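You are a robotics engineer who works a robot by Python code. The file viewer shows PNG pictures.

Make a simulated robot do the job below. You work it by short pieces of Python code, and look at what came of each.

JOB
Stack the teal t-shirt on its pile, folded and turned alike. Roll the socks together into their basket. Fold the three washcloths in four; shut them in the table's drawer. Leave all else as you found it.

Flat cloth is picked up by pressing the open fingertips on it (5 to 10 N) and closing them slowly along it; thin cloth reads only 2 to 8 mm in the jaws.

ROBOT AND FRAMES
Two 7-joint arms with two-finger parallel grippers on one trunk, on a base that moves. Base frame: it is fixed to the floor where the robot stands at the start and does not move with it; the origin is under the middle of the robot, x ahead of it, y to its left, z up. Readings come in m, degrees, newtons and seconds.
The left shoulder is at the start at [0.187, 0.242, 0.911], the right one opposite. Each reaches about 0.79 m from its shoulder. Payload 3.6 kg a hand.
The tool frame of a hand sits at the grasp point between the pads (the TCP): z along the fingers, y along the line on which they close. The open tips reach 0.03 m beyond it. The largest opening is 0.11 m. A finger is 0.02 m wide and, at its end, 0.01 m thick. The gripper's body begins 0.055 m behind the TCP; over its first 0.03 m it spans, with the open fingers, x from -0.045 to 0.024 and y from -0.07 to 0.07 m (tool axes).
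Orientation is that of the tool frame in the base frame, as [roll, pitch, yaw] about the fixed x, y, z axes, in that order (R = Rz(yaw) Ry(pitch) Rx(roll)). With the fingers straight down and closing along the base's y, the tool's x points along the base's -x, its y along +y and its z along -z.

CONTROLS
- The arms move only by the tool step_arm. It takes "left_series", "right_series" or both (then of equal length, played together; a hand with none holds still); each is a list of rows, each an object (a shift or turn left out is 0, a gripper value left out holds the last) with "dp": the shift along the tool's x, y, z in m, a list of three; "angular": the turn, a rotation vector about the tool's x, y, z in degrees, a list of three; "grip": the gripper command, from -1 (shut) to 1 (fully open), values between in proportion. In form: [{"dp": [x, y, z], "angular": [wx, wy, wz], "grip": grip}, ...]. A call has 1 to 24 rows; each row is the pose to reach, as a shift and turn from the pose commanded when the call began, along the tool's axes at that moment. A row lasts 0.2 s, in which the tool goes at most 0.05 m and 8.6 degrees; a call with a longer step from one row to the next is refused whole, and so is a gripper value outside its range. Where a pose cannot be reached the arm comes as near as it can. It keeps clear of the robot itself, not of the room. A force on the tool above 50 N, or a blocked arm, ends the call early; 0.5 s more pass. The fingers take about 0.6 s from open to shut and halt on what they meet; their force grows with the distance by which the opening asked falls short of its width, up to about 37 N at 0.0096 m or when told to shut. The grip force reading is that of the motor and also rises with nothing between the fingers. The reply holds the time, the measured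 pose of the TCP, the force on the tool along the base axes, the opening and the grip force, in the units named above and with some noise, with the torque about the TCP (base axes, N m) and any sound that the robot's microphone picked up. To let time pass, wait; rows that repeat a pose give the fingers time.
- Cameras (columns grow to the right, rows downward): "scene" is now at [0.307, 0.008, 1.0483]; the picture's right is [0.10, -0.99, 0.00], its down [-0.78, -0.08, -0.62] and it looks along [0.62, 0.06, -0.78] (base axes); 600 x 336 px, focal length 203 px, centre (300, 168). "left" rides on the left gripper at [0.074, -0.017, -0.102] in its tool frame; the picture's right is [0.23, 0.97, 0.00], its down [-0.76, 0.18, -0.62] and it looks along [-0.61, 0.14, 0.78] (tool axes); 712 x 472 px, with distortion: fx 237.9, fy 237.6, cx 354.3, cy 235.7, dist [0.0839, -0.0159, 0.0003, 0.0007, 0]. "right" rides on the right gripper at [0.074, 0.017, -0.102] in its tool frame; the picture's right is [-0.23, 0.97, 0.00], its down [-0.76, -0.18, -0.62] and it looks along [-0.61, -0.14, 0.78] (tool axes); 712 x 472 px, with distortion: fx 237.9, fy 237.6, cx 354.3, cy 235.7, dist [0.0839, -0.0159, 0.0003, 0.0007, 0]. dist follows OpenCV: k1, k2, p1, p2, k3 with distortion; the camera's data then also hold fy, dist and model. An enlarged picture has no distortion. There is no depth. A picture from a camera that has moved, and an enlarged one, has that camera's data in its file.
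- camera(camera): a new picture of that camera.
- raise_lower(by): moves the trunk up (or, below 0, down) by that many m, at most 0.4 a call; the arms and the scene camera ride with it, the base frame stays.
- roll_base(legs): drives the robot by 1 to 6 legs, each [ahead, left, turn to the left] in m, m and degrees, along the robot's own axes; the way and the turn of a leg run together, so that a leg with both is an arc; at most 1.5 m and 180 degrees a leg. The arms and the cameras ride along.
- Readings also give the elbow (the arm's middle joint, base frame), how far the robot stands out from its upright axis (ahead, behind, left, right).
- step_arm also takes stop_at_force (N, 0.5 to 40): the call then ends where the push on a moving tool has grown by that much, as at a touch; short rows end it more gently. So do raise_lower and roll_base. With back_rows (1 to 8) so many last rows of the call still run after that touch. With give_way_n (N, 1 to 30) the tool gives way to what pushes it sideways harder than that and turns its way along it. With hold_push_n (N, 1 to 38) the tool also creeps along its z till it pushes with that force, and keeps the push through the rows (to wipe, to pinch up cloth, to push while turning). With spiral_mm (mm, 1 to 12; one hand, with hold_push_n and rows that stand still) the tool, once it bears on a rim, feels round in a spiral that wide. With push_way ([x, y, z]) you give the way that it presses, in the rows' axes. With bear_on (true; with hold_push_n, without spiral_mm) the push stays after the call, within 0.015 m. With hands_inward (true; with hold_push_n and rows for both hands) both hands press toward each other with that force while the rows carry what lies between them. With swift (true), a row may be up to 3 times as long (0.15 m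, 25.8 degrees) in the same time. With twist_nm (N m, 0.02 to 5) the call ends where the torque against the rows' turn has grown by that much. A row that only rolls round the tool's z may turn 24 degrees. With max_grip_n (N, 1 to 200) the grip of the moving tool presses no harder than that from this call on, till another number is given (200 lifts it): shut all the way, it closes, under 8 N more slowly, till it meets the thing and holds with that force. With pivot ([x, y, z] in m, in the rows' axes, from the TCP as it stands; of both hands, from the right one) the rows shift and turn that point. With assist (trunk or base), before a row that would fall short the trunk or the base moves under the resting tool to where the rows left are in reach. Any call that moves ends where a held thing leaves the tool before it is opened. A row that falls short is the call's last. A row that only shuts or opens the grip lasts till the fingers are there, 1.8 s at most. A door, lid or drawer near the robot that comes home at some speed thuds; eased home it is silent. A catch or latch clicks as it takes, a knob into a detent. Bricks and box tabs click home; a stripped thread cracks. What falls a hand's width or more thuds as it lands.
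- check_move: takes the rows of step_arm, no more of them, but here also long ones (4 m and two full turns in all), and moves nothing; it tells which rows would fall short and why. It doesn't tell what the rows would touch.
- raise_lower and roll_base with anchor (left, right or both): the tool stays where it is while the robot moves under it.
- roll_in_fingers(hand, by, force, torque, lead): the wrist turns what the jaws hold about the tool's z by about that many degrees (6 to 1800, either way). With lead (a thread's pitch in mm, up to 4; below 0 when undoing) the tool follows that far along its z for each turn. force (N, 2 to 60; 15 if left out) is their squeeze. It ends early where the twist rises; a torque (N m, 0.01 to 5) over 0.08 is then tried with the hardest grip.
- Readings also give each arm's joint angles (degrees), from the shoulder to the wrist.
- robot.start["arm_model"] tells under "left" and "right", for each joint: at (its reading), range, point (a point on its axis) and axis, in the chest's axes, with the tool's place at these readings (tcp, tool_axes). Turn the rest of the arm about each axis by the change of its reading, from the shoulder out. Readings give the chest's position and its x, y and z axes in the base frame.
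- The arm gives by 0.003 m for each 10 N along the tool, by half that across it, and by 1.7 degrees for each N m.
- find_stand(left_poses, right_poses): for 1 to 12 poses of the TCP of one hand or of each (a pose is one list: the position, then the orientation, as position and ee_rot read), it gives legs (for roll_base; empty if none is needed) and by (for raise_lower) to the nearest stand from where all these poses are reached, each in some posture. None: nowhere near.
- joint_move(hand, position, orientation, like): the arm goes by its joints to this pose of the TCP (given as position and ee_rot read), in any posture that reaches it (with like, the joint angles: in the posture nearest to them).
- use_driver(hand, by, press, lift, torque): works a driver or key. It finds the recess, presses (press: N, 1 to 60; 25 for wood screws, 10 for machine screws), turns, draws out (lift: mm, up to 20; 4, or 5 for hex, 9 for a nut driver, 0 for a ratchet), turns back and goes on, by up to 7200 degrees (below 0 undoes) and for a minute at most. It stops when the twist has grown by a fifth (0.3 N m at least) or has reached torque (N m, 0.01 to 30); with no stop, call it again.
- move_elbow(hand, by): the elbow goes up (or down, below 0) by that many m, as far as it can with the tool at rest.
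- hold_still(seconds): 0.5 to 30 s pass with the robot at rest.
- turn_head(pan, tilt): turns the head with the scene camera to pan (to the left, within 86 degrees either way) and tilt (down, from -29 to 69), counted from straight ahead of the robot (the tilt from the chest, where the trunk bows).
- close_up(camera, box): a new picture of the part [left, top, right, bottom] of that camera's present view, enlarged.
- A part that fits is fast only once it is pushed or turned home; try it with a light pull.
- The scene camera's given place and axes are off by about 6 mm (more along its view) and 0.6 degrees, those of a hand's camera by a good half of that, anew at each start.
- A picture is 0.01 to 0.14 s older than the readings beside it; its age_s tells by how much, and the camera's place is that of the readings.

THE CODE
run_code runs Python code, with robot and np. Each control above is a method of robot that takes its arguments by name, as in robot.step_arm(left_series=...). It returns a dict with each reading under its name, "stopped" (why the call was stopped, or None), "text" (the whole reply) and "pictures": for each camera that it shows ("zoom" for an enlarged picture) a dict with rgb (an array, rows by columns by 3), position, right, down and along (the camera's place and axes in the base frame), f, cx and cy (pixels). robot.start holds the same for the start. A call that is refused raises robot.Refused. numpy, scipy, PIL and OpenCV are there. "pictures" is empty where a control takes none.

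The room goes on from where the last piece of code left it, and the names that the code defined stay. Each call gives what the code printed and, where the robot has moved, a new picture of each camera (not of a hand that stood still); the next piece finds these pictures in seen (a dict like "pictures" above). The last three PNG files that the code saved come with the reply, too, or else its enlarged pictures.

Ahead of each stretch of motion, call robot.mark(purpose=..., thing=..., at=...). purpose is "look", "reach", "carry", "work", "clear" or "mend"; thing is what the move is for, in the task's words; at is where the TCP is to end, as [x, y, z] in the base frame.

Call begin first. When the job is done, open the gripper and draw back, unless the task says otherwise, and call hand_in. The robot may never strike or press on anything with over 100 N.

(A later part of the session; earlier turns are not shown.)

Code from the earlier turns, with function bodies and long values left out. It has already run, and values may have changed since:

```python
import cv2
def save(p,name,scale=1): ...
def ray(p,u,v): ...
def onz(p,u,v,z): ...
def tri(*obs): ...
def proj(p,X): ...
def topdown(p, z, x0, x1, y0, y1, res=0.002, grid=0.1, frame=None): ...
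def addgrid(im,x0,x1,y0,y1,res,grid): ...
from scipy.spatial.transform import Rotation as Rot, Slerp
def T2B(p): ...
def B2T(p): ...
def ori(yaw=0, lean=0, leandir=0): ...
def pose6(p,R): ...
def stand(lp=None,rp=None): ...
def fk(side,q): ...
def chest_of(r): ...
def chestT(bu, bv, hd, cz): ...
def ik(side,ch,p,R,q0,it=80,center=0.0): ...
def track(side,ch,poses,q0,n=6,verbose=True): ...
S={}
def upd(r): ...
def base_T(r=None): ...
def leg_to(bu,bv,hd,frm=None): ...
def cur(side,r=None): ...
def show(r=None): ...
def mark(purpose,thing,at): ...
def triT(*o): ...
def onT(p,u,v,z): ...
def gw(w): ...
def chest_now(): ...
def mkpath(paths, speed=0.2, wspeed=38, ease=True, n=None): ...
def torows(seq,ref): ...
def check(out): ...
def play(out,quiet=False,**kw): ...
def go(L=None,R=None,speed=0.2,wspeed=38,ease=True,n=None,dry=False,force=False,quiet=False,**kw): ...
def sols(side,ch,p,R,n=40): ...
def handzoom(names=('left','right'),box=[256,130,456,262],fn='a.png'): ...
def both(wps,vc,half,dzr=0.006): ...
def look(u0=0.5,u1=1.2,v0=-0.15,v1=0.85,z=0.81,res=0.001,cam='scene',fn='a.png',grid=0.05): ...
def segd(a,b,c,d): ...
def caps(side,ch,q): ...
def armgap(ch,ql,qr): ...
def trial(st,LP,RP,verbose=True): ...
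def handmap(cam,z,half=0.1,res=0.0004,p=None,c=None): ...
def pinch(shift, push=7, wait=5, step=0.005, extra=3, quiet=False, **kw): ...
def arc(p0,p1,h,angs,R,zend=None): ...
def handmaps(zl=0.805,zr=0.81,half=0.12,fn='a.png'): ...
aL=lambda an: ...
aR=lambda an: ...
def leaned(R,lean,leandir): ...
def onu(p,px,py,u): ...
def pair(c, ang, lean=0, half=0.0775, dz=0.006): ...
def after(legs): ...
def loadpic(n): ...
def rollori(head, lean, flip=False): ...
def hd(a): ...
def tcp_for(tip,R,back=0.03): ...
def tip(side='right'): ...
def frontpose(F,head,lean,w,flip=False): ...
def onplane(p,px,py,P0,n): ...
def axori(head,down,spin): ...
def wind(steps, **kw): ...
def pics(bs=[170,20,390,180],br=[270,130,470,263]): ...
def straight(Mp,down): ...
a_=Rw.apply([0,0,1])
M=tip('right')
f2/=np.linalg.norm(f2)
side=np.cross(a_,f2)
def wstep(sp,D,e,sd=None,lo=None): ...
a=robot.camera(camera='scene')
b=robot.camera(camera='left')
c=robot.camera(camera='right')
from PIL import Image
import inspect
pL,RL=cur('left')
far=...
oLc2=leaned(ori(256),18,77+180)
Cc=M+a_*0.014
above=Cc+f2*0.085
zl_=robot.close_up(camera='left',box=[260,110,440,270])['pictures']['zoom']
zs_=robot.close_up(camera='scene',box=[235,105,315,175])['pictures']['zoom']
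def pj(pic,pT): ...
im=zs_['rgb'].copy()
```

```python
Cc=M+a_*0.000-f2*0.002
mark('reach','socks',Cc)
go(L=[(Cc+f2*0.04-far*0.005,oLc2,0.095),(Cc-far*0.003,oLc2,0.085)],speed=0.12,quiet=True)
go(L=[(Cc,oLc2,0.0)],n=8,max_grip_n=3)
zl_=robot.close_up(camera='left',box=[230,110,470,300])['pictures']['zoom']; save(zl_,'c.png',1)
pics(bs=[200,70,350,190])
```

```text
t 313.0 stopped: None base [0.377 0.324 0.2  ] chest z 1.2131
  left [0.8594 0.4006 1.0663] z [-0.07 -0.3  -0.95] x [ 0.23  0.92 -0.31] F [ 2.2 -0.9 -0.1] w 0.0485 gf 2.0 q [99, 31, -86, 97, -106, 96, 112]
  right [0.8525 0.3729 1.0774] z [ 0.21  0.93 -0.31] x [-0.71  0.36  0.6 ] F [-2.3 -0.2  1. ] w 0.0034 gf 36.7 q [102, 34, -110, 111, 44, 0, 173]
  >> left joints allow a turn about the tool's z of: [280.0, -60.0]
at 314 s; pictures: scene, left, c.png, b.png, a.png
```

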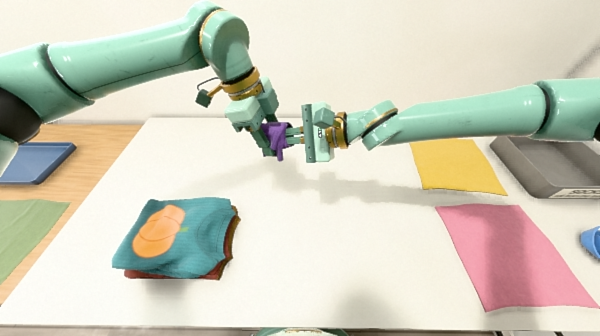

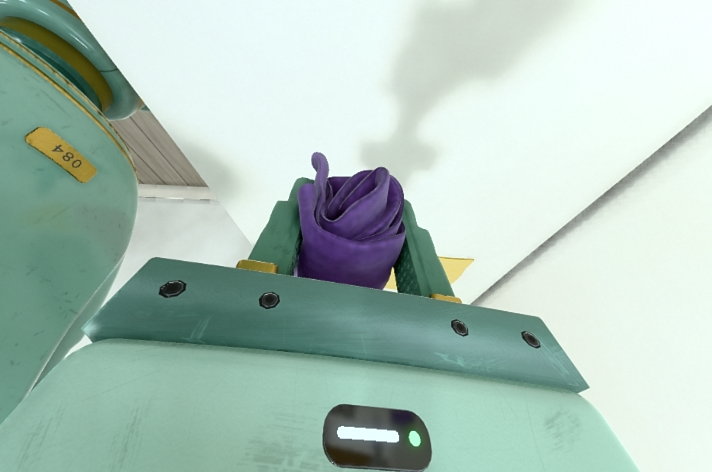

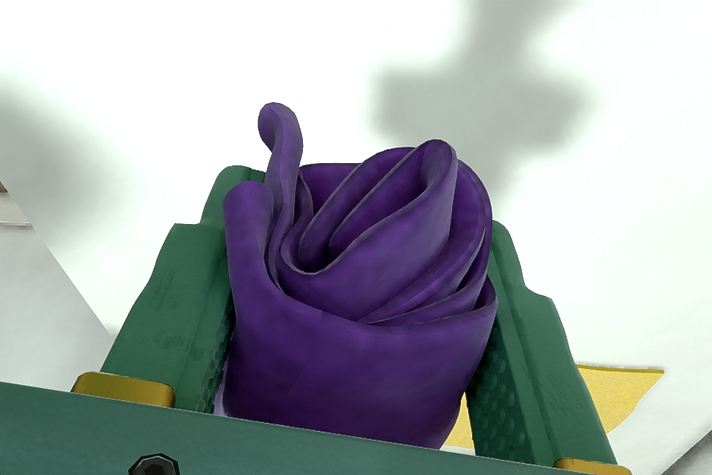

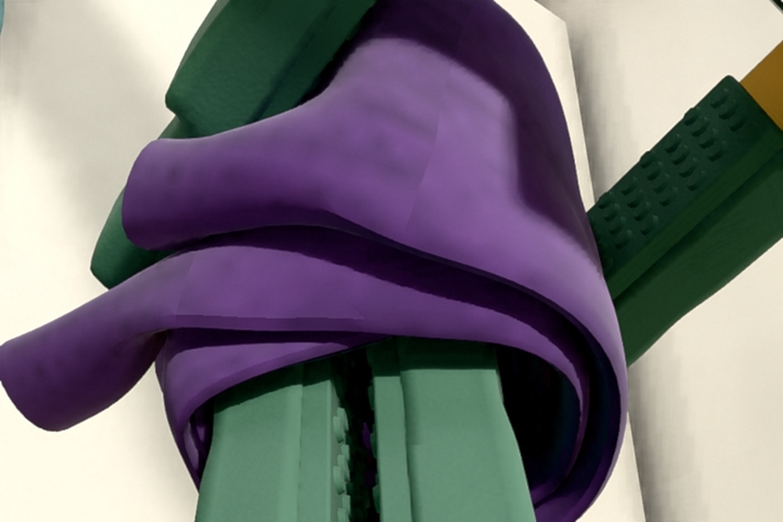

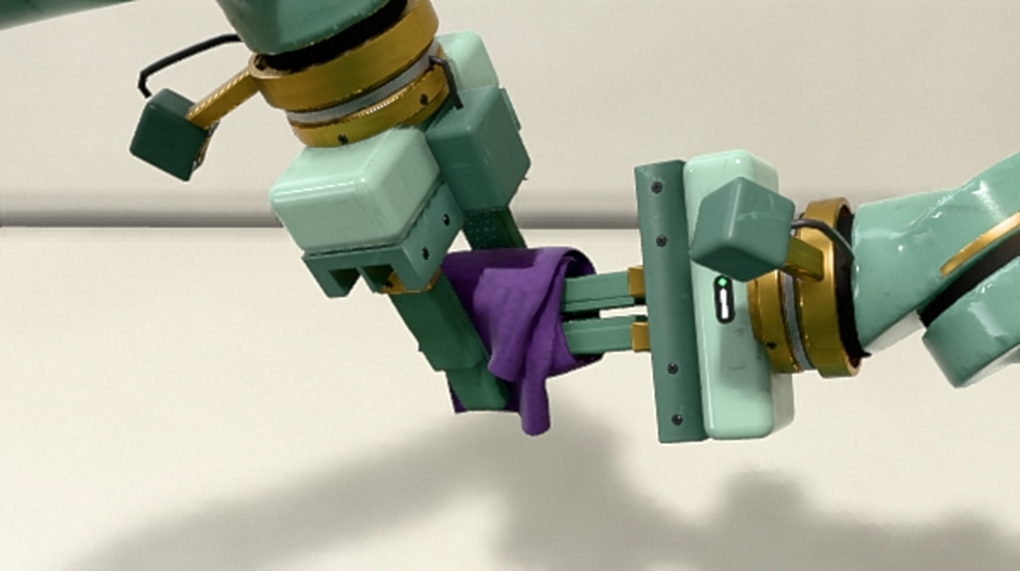

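```python
pR,RR=cur('right'); pR=np.array(pR)
mark('clear','socks',pR-a_*0.022)
go(L=[(Cc+far*0.002,oLc2,None),(Cc+far*0.003,oLc2,None),(Cc+far*0.003,oLc2,None)],R=[(pR,RR,0.008),(pR-a_*0.004,RR,0.008),(pR-a_*0.022,RR,0.008)],n=12)
zl_=robot.close_up(camera='left',box=[230,110,470,300])['pictures']['zoom']; save(zl_,'c.png',1)
pics(bs=[200,70,350,190],br=[240,90,480,290])
```

```text
t 317.9 stopped: None base [0.377 0.324 0.2  ] chest z 1.2132
  left [0.8628 0.3998 1.0658] z [-0.08 -0.3  -0.95] x [ 0.23  0.92 -0.31] F [ 0.9  0.  -0.3] w 0.027 gf 0.9 q [99, 30, -86, 95, -106, 97, 110]
  right [0.8485 0.3521 1.0838] z [ 0.21  0.93 -0.3 ] x [-0.71  0.36  0.6 ] F [-0.7 -1.1  0.5] w 0.0071 gf 0.1 q [107, 36, -115, 113, 64, 4, 153]
  >> left joints allow a turn about the tool's z of: [280.0, -60.0]
  >> right joints allow a turn about the tool's z of: [40.0, -360.0]
at 319 s; pictures: scene, right, left, c.png, b.png, a.png
```

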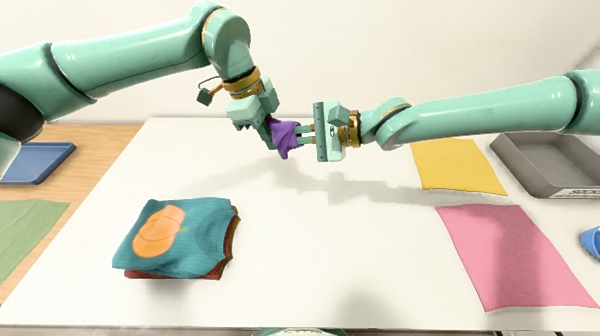

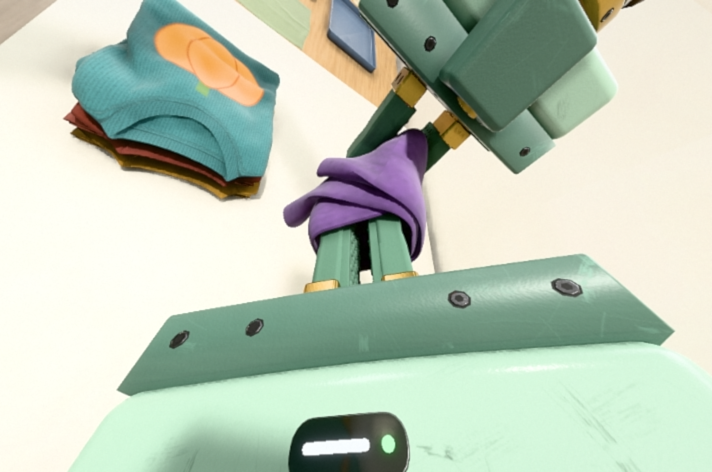

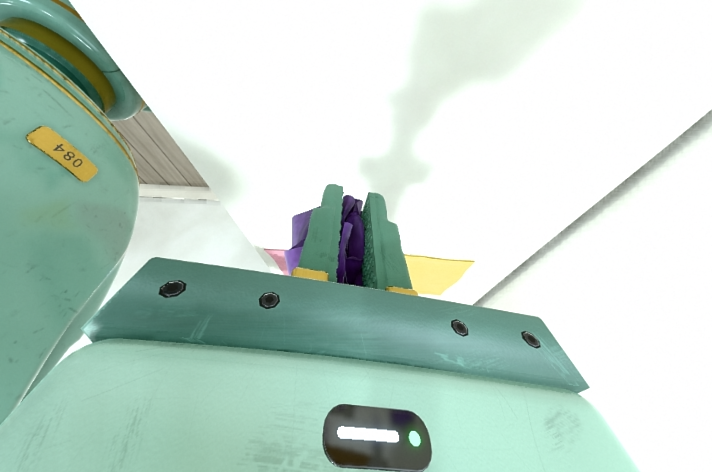

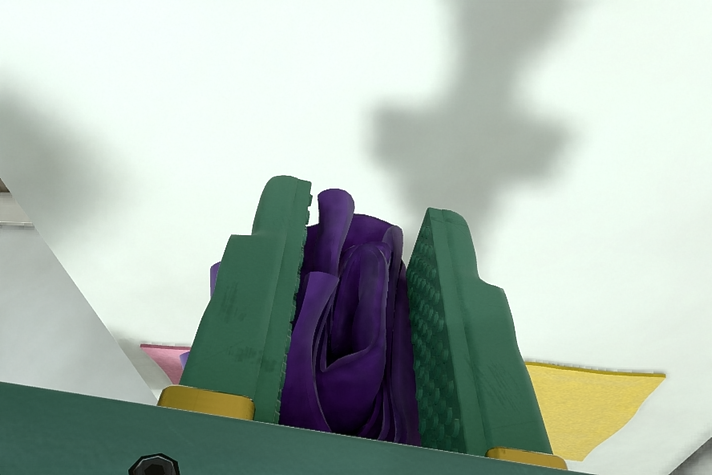

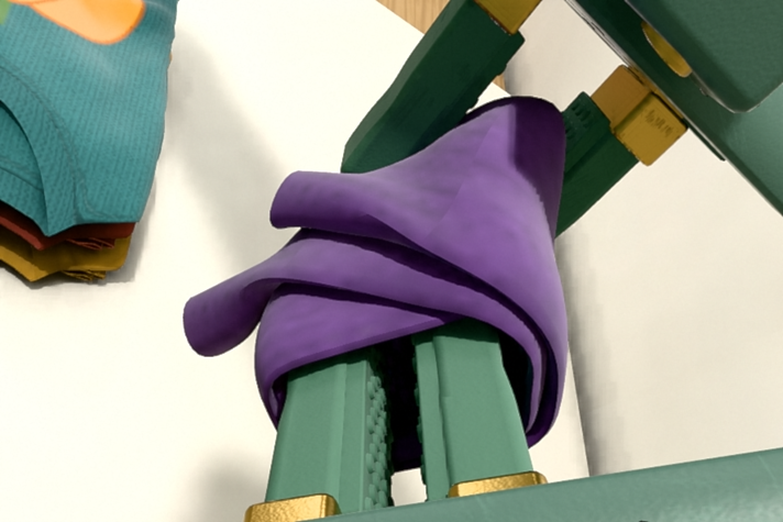

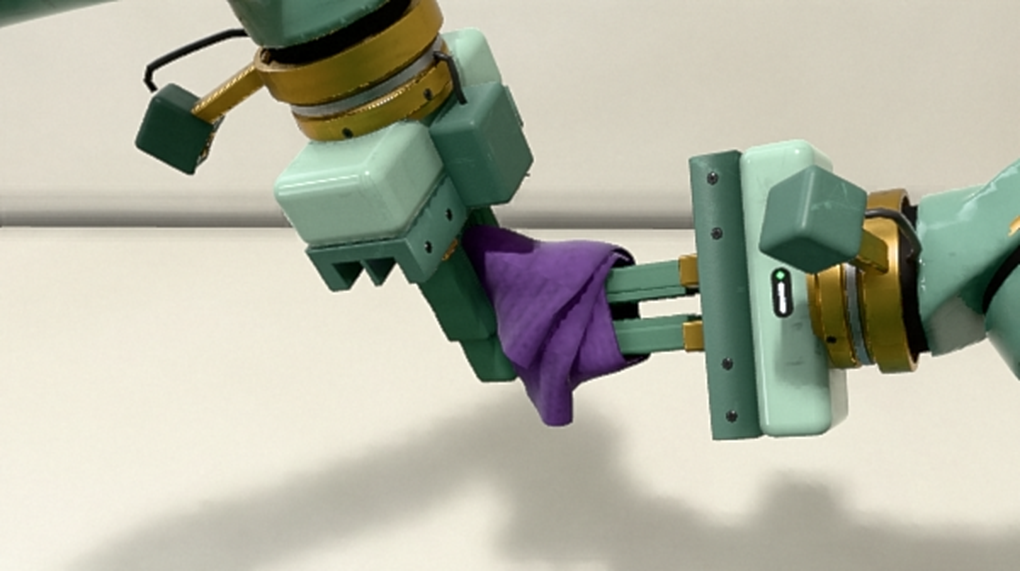

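```python
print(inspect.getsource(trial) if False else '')
look(0.5,1.28,-0.7,0.1,z=0.81,res=0.001,fn='a.png')
for st_ in [(0.38,-0.2,-20,1.21),(0.38,-0.25,-20,1.21),(0.38,-0.25,-10,1.21),(0.38,-0.2,-30,1.21),(0.38,-0.25,-30,1.21)]:
  for yw in (180,220,256,270):
    LP=[(np.array([0.97,-0.49,0.98]),ori(yw)),(np.array([0.97,-0.49,0.86]),ori(yw))]
    ch_=chestT(*st_)
    try:
        res=trial(st_,LP,[(np.array([0.62,-0.45,1.15]),ori(-30))]*2,verbose=False)
        print(st_,yw,res)
    except Exception as ex:
        print('err',ex); break
```

```text
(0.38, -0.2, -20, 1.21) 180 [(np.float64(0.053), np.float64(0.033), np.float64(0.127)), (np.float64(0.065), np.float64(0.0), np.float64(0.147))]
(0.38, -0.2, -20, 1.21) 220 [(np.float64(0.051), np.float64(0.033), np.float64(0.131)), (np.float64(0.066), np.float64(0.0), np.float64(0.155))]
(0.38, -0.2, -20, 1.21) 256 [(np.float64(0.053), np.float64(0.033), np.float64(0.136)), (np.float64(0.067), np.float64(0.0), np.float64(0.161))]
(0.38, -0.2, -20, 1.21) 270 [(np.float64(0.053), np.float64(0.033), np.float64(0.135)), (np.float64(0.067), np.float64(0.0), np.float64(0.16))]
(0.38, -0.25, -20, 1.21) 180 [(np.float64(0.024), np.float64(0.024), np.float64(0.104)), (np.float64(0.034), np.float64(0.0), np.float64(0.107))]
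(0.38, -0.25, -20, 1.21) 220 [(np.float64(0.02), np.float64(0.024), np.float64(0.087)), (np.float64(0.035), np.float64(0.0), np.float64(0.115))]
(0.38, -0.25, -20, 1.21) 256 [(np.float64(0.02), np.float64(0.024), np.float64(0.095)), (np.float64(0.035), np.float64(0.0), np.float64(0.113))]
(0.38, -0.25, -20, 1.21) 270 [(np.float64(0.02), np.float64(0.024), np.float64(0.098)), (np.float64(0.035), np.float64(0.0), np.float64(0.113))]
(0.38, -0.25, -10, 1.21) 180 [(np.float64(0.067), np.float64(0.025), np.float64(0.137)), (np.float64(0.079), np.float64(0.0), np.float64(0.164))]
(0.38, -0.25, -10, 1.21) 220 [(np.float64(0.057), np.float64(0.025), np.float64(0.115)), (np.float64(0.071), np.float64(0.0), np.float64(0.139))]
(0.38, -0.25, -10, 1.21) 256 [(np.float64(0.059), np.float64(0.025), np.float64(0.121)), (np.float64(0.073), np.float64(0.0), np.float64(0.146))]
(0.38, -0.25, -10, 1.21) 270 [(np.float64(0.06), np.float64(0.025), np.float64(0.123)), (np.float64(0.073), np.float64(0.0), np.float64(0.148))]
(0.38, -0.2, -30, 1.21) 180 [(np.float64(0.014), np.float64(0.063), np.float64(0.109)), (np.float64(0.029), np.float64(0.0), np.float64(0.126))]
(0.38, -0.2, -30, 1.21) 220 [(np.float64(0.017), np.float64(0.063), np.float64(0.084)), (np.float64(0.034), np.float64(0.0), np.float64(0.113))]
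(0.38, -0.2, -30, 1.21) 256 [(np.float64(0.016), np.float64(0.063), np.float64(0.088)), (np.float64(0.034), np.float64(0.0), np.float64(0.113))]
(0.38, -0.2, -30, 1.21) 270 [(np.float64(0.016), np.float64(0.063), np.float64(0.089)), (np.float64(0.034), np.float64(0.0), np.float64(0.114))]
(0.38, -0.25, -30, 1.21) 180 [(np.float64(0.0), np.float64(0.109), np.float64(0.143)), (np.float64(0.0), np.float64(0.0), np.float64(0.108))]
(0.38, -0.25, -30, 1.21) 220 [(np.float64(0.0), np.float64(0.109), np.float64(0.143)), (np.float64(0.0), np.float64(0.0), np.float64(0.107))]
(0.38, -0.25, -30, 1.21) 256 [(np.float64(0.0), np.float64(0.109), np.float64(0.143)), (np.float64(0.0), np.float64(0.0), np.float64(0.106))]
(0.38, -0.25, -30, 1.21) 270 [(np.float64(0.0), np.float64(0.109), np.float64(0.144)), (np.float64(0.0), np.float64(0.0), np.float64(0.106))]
at 319 s; pictures: a.png
```

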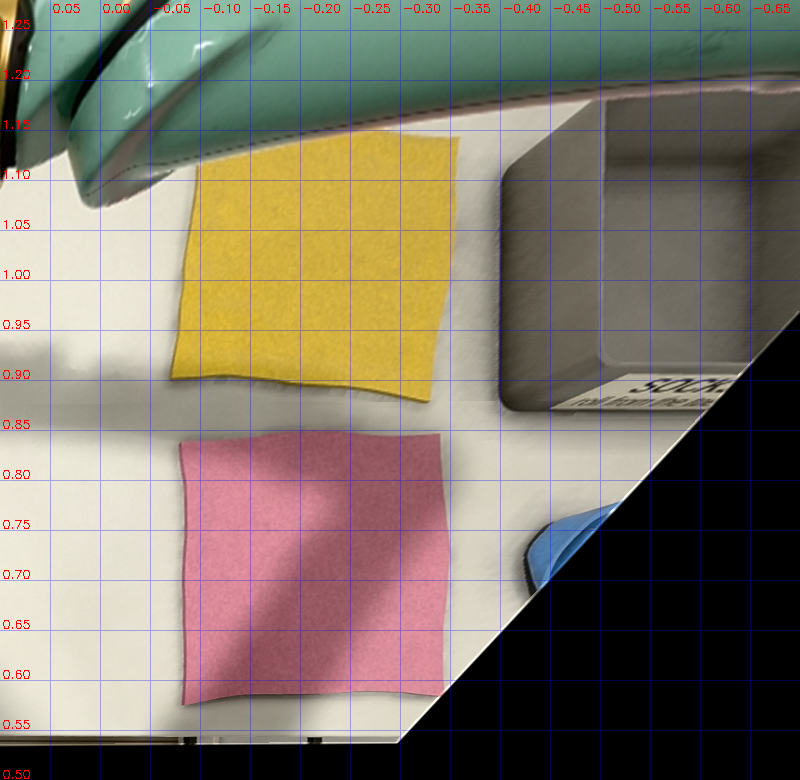

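```python
C1=Cc+far*0.003-a_*0.006
mark('reach','socks',C1)
go(L=[(C1,oLc2,0.0)],n=6,max_grip_n=14)
zl_=robot.close_up(camera='left',box=[230,110,470,300])['pictures']['zoom']; save(zl_,'c.png',1)
pics(bs=[200,70,350,190],br=[240,90,480,290])
```

```text
t 320.6 stopped: None base [0.377 0.324 0.2  ] chest z 1.2132
  left [0.8621 0.3955 1.0674] z [-0.07 -0.3  -0.95] x [ 0.23  0.92 -0.3 ] F [ 1.4  6.3 -1.6] w 0.0092 gf 15.7 q [99, 30, -86, 95, -106, 97, 111]
  right [0.8482 0.3503 1.085 ] z [ 0.22  0.93 -0.3 ] x [-0.71  0.36  0.6 ] F [-1.5 -7.4  2.5] w 0.0071 gf 0.1 q [107, 37, -115, 114, 64, 4, 153]
  >> left joints allow a turn about the tool's z of: [280.0, -60.0]
at 321 s; pictures: scene, left, c.png, b.png, a.png
```

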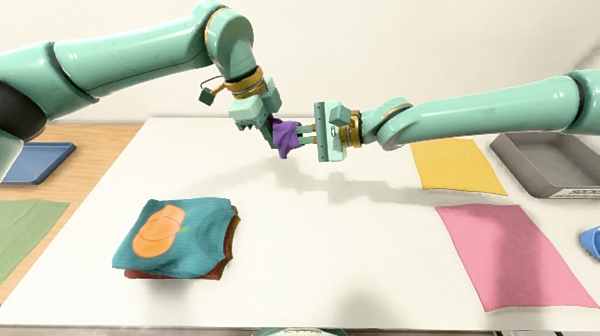

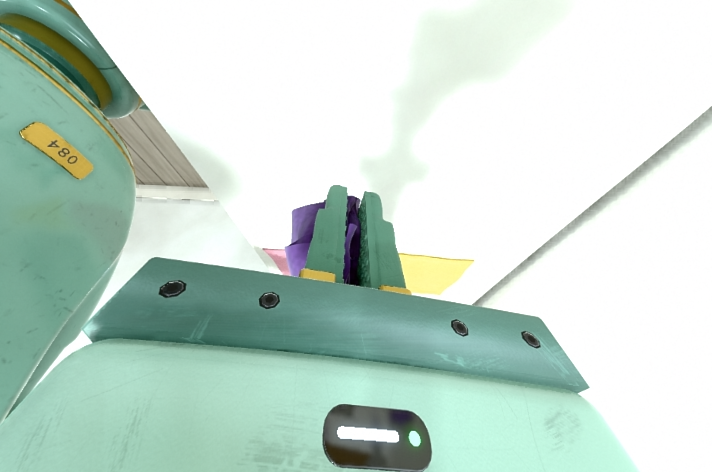

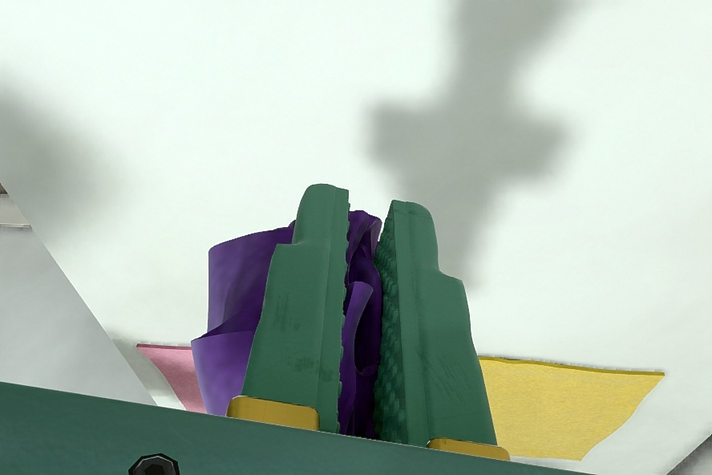

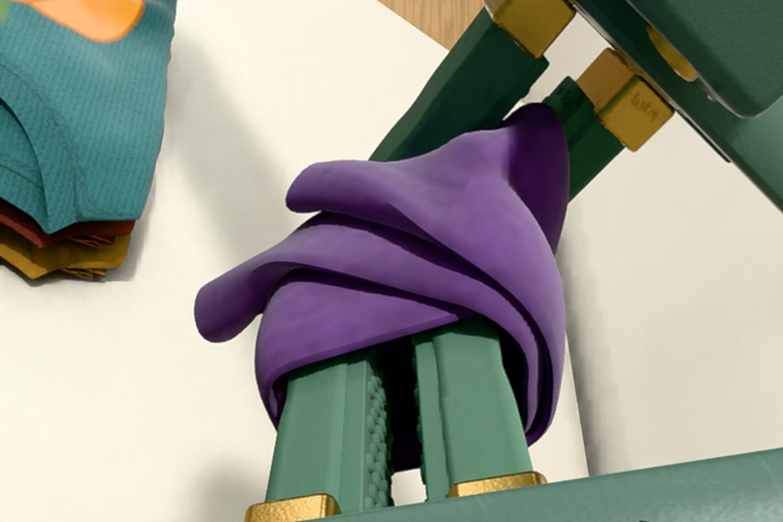

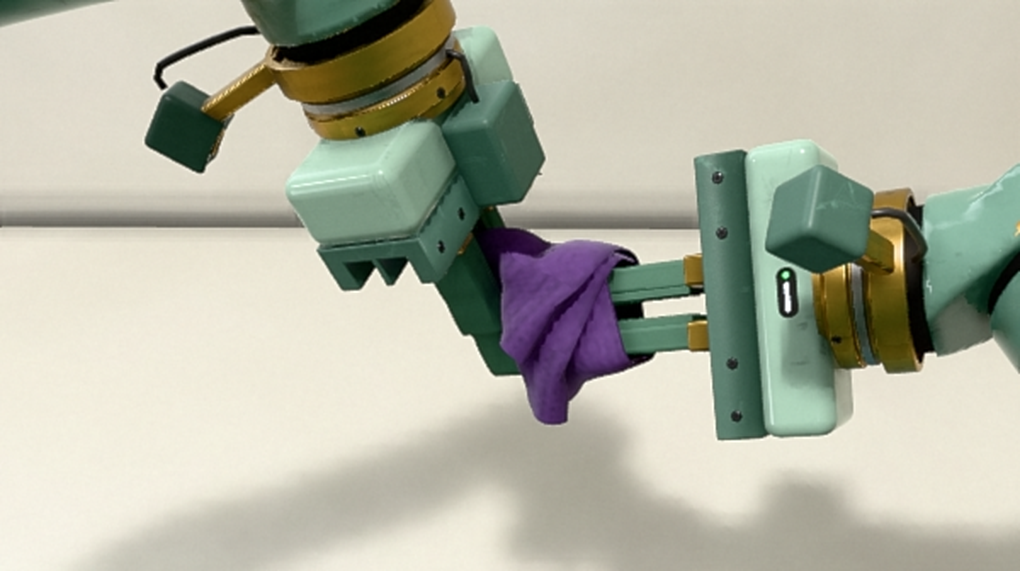

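```python
pR1=pR-a_*0.022
mark('clear','socks',pR1-a_*0.02)
go(R=[(pR1-a_*0.02,RR,0.008)],n=7)
zl_=robot.close_up(camera='left',box=[230,110,470,300])['pictures']['zoom']; save(zl_,'c.png',1)
pics(bs=[200,70,350,190],br=[240,90,480,290])
```

```text
t 323.2 stopped: None base [0.377 0.324 0.2  ] chest z 1.2132
  left [0.8616 0.3928 1.0688] z [-0.07 -0.3  -0.95] x [ 0.23  0.92 -0.31] F [-0.9 -4.8  1.8] w 0.0087 gf 14.2 q [99, 30, -86, 95, -106, 97, 111]
  right [0.844  0.3376 1.0888] z [ 0.21  0.93 -0.31] x [-0.71  0.36  0.6 ] F [ 1.   3.9 -1.5] w 0.007 gf 0.1 q [111, 38, -119, 116, 63, 6, 153]
  >> right joints allow a turn about the tool's z of: [40.0, -360.0]
at 324 s; pictures: scene, right, c.png, b.png, a.png
```

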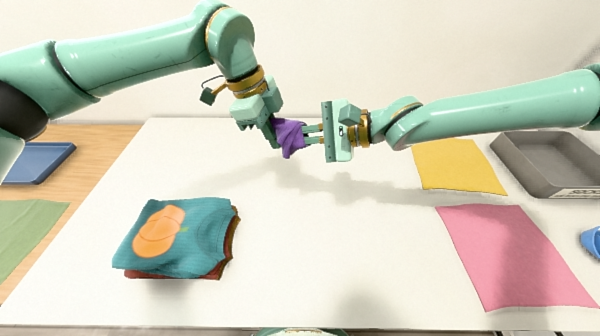

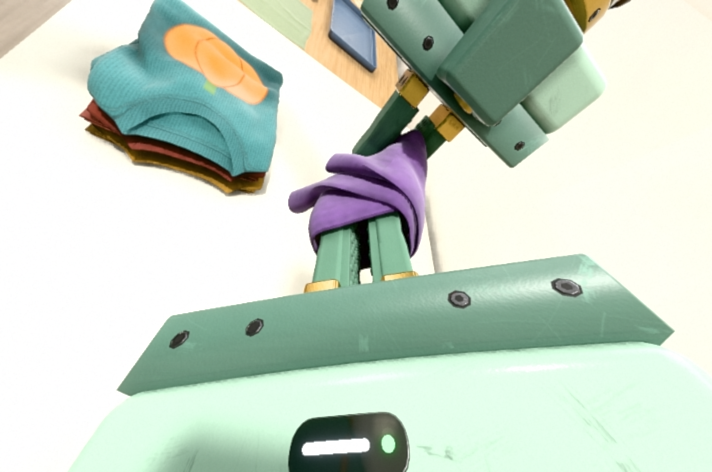

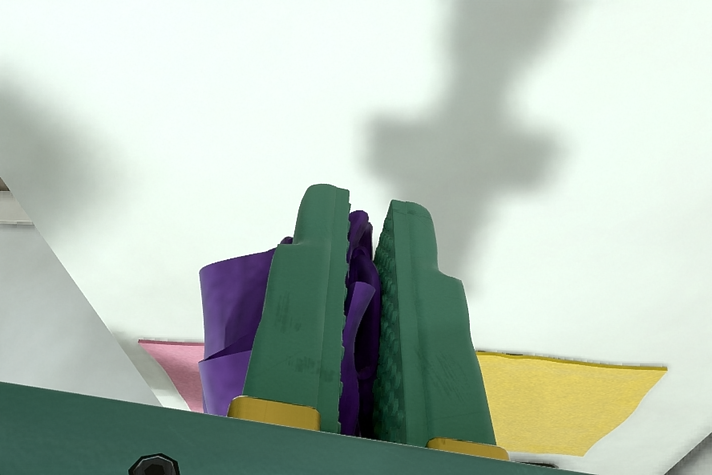

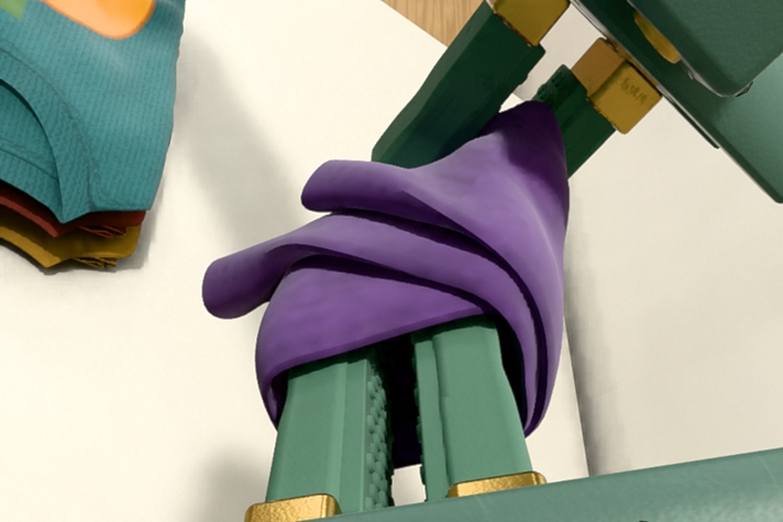

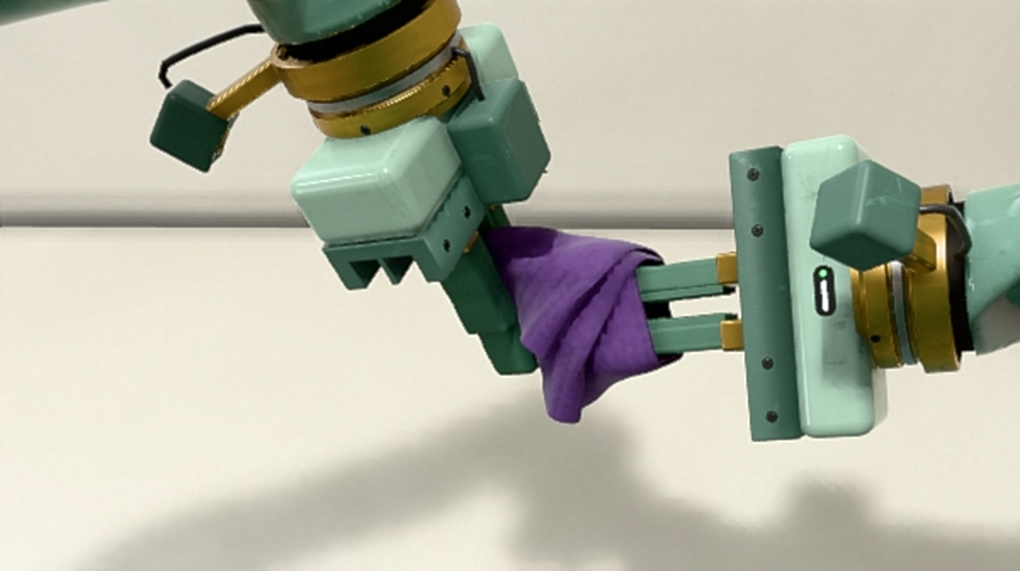

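```python
pR2=pR1-a_*0.02
RRb=RR*Rot.from_rotvec([0,0,np.radians(-60)])
mark('work','socks',pR2)
go(R=[(pR2,RRb,0.008)],n=10)
zl_=robot.close_up(camera='left',box=[230,110,470,300])['pictures']['zoom']; save(zl_,'c.png',1)
pics(bs=[200,70,350,190],br=[240,90,480,290])
```

```text
t 327.0 stopped: None base [0.377 0.324 0.2  ] chest z 1.2132
  left [0.8612 0.3935 1.0686] z [-0.07 -0.3  -0.95] x [ 0.23  0.92 -0.31] F [-0.6 -1.1  1.2] w 0.0087 gf 13.8 q [99, 30, -86, 95, -106, 97, 112]
  right [0.8431 0.3331 1.0906] z [ 0.21  0.93 -0.31] x [-0.94  0.1  -0.33] F [ 0.3  0.1 -1.2] w 0.0078 gf 0.1 q [109, 40, -116, 116, 36, 4, 121]
  >> right joints allow a turn about the tool's z of: [100.0, -360.0]
at 327 s; pictures: scene, right, c.png, b.png, a.png
```

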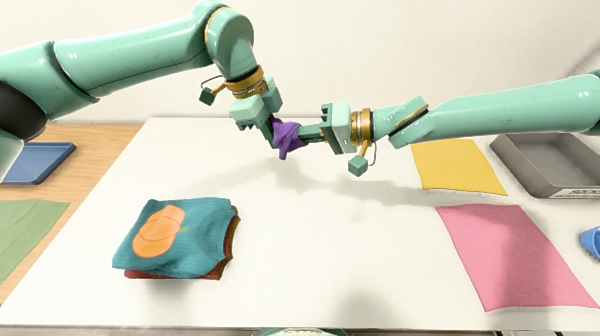

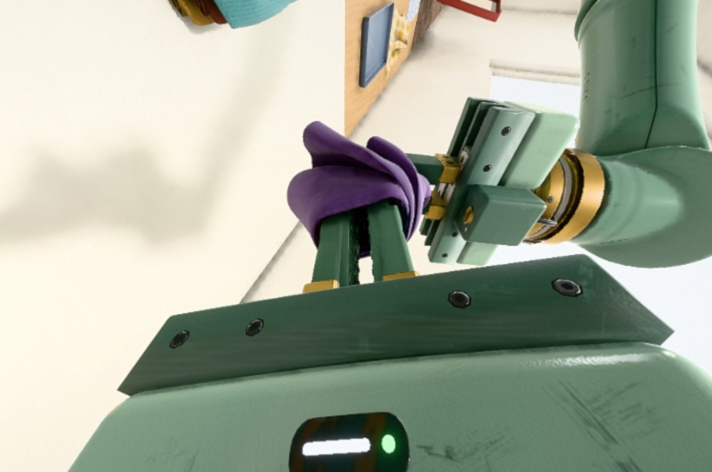

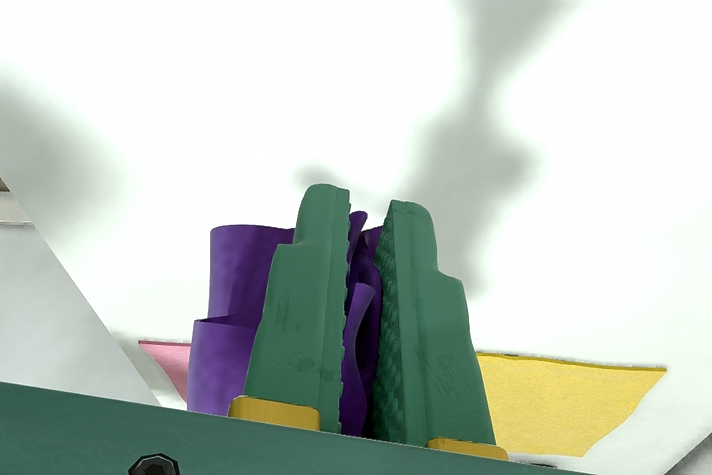

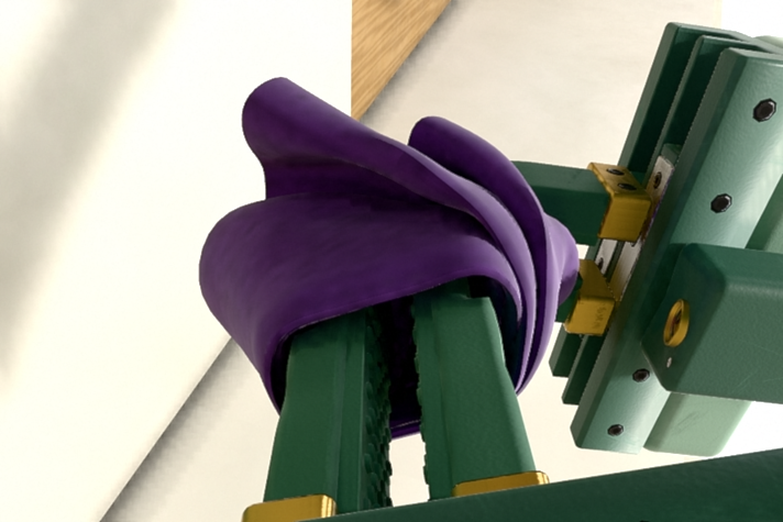

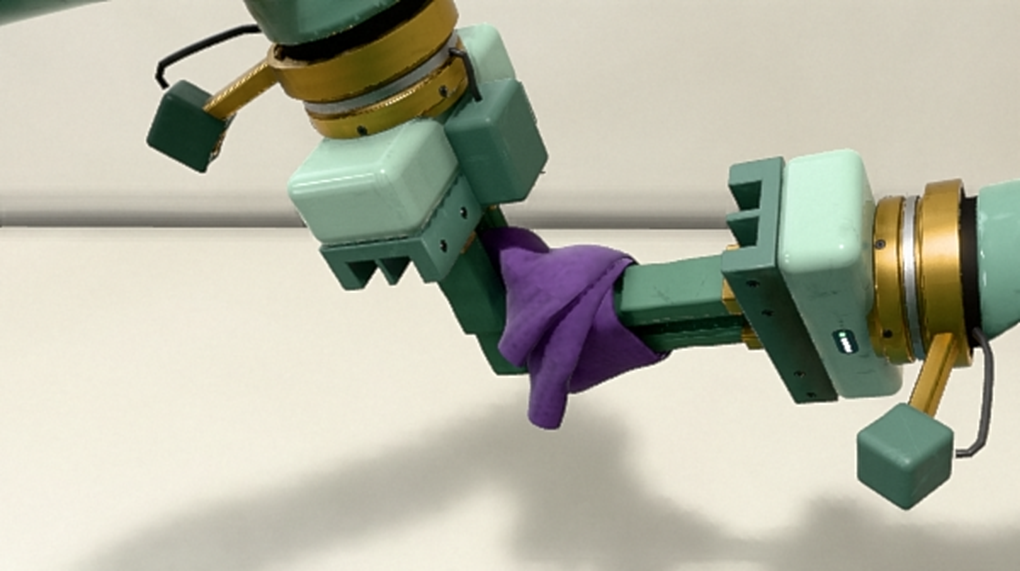

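```python
mark('reach','socks',Cc+far*0.003-a_*0.024)
go(R=[(pR2,RRb,0.0)],n=2)
wR=S['r']['right']['width'] if 'right' in S['r'] and isinstance(S['r']['right'],dict) else None
print(wR, [k for k in S['r'].keys()])
```

```text
t 327.6 stopped: None base [0.377 0.324 0.2  ] chest z 1.2132
  left [0.8615 0.3936 1.0686] z [-0.07 -0.3  -0.95] x [ 0.23  0.92 -0.31] F [ 0.2 -0.3  0.9] w 0.0087 gf 14.0 q [99, 30, -86, 95, -106, 97, 112]
  right [0.8431 0.3333 1.0907] z [ 0.21  0.93 -0.31] x [-0.94  0.1  -0.34] F [-0.5 -0.8  0.6] w 0.0036 gf 15.3 q [109, 40, -116, 116, 35, 4, 121]
  >> right joints allow a turn about the tool's z of: [100.0, -360.0]
None ['stopped', 'text', 'time_s', 'left_position', 'left_ee_rot', 'left_force', 'left_wrist_torque', 'left_width', 'left_gripper_force', 'left_joint angles', 'left_elbow', 'right_position', 'right_ee_rot', 'right_force', 'right_wrist_torque', 'right_width', 'right_gripper_force', 'right_joint angles', 'right_elbow', "right joints allow a turn about the tool's z of", 'trunk travel left (down, up)', 'robot x, y, heading', 'stands out', 'chest position', 'chest axes', 'head pan, tilt', 'pictures']
at 328 s; pictures: scene, right
```

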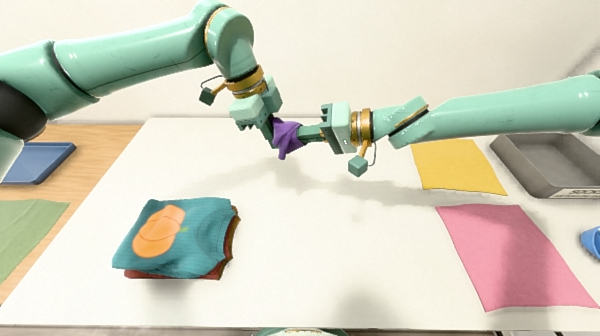

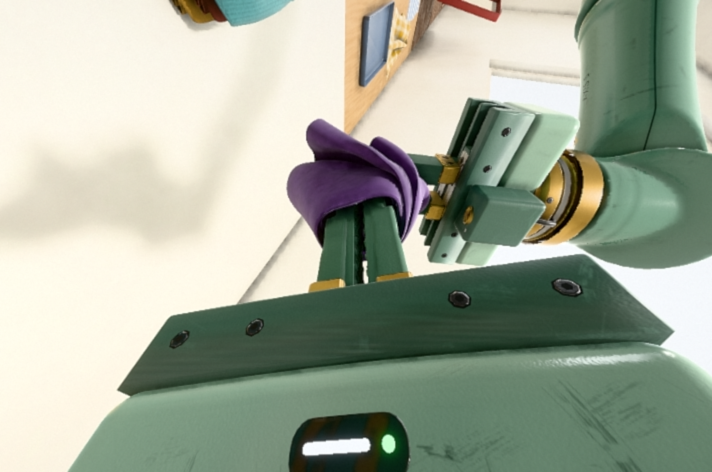

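```python
C2=Cc+far*0.002-a_*0.025
go(L=[(C1-far*0.003,oLc2,0.075),(C2-far*0.004,oLc2,0.09)],n=7)
zl_=robot.close_up(camera='left',box=[230,110,470,300])['pictures']['zoom']; save(zl_,'c.png',1)
pics(bs=[200,70,350,190],br=[240,90,480,290])
```

```text
t 344.0 stopped: None base [0.377 0.324 0.2  ] chest z 1.2132
  left [0.8521 0.3777 1.0733] z [-0.07 -0.3  -0.95] x [ 0.23  0.92 -0.31] F [0.3 0.1 0. ] w 0.0896 gf 0.0 q [100, 28, -85, 96, -106, 97, 115]
  right [0.8431 0.3332 1.091 ] z [ 0.21  0.93 -0.31] x [-0.94  0.1  -0.34] F [-0.4 -1.   0.5] w 0.0036 gf 15.0 q [109, 40, -116, 116, 35, 4, 121]
  >> left joints allow a turn about the tool's z of: [280.0, -60.0]
at 344 s; pictures: scene, left, c.png, b.png, a.png
```

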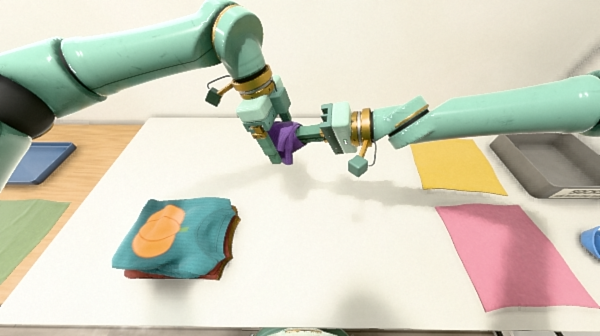

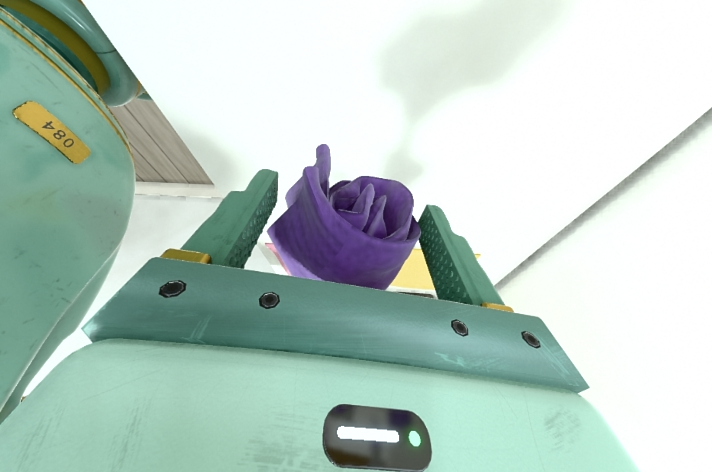

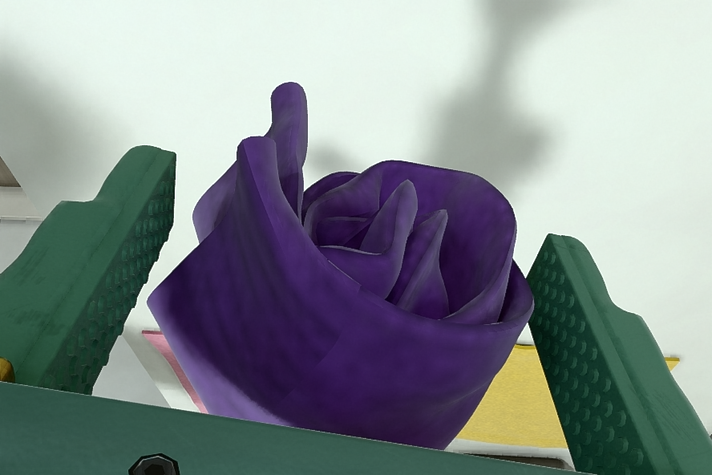

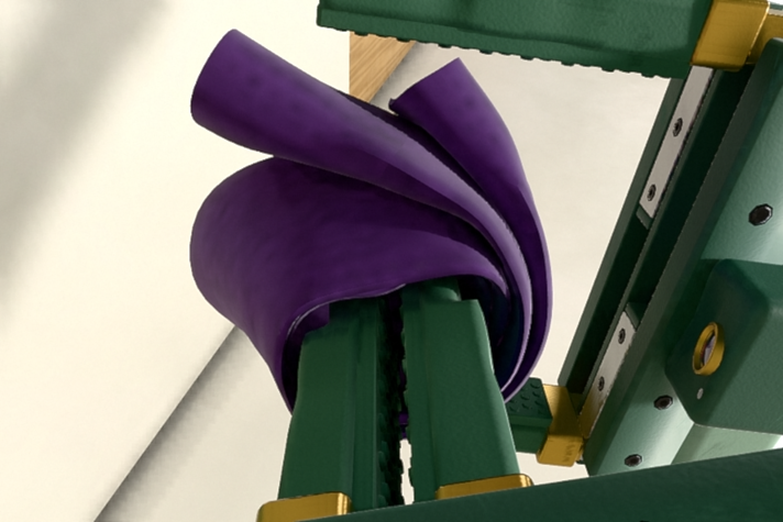

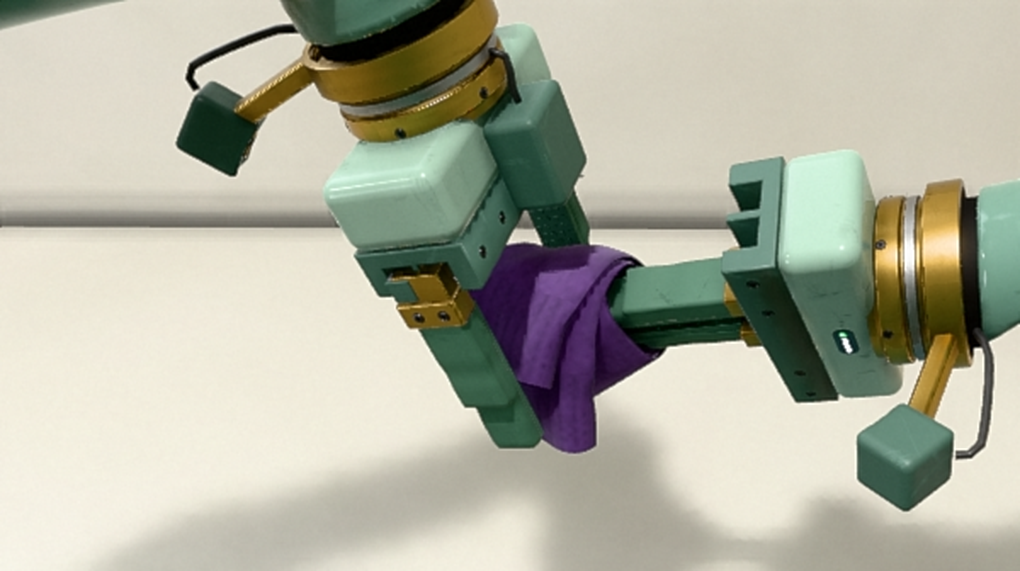

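```python
print(cur('left')[0].round(4), S['r']['left_width'], cur('right')[0].round(4), S['r']['right_width'], S['r']['time_s'])
C2=Cc+far*0.002-a_*0.023-f2*0.002
if S['r']['left_width']>0.07:
    mark('reach','socks',C2)
    go(L=[(C2,oLc2,0.0)],n=6,max_grip_n=10)
zl_=robot.close_up(camera='left',box=[230,110,470,300])['pictures']['zoom']; save(zl_,'c.png',1)
pics(bs=[200,70,350,190],br=[240,90,480,290])
```

```text
[0.8521 0.3777 1.0733] 0.0896 [0.8431 0.3332 1.091 ] 0.0036 344.0
t 349.8 stopped: None base [0.377 0.324 0.2  ] chest z 1.2132
  left [0.8563 0.3789 1.0714] z [-0.07 -0.3  -0.95] x [ 0.23  0.92 -0.31] F [ 0.6  1.3 -0.2] w 0.019 gf 7.1 q [99, 28, -85, 95, -107, 97, 114]
  right [0.8431 0.3325 1.0913] z [ 0.21  0.93 -0.31] x [-0.94  0.1  -0.34] F [-0.5 -2.6  1.4] w 0.0036 gf 14.8 q [109, 40, -116, 116, 35, 4, 121]
  >> left joints allow a turn about the tool's z of: [280.0, -60.0]
at 351 s; pictures: scene, left, c.png, b.png, a.png
```

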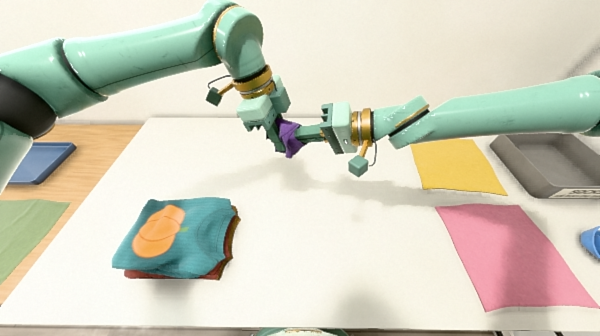

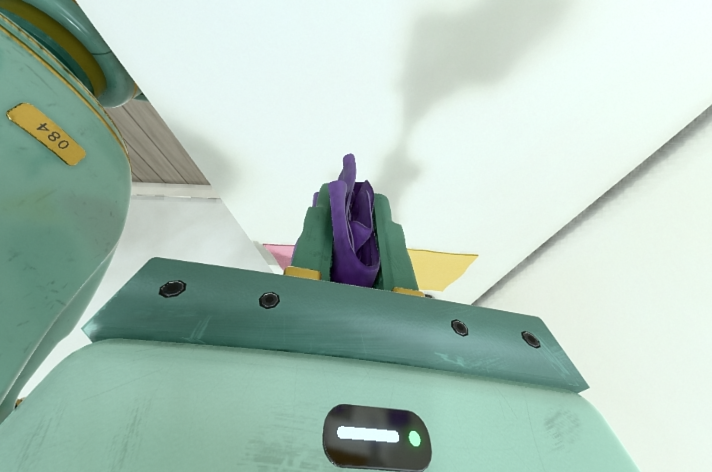

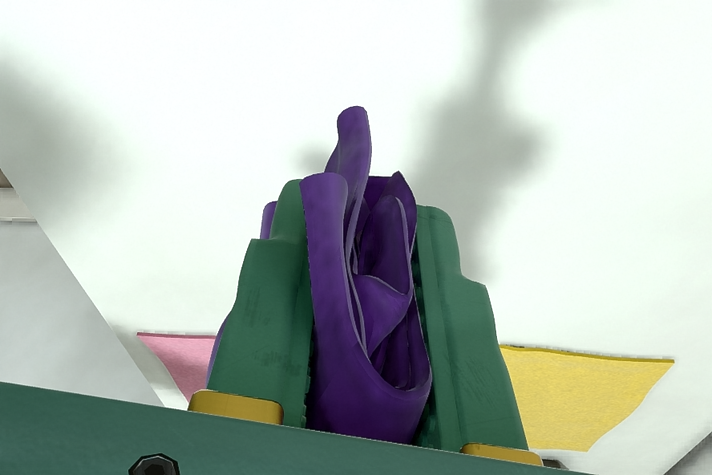

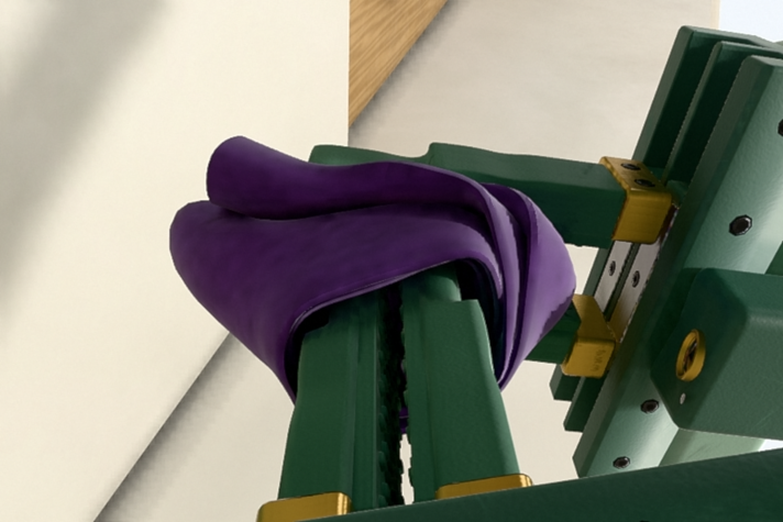

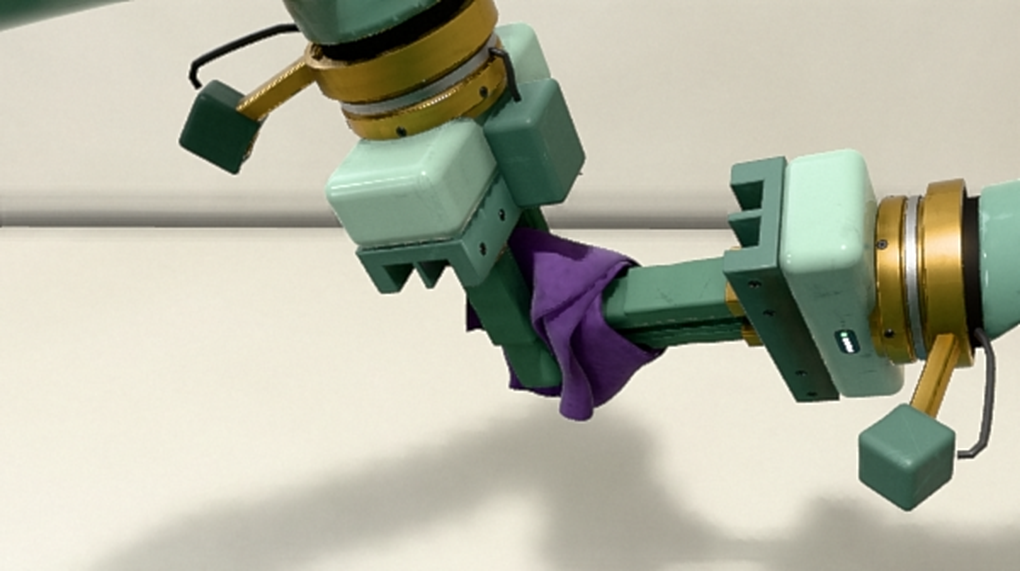

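```python
RRc=RRb*Rot.from_rotvec([0,0,np.radians(-20)])
mark('clear','socks',pR2-a_*0.05)
go(R=[(pR2,RRb,0.008),(pR2-a_*0.012,RRb*Rot.from_rotvec([0,0,np.radians(-12)]),0.008),(pR2-a_*0.05,RRc,0.008)],n=12)
zl_=robot.close_up(camera='left',box=[230,110,470,300])['pictures']['zoom']; save(zl_,'c.png',1)
pics(bs=[200,70,350,190],br=[240,90,480,290])
```

```text
t 353.9 stopped: None base [0.377 0.324 0.2  ] chest z 1.2132
  left [0.8561 0.3781 1.0708] z [-0.07 -0.3  -0.95] x [ 0.23  0.92 -0.31] F [ 0.3 -0.1 -0.2] w 0.0163 gf 7.1 q [99, 28, -85, 95, -107, 97, 114]
  right [0.8328 0.2885 1.1055] z [ 0.21  0.93 -0.31] x [-0.79 -0.03 -0.62] F [-0.3 -1.   0.6] w 0.0071 gf 0.1 q [116, 48, -122, 120, 24, 10, 110]
  >> right joints allow a turn about the tool's z of: [110.0, -360.0]
at 354 s; pictures: scene, right, c.png, b.png, a.png
```

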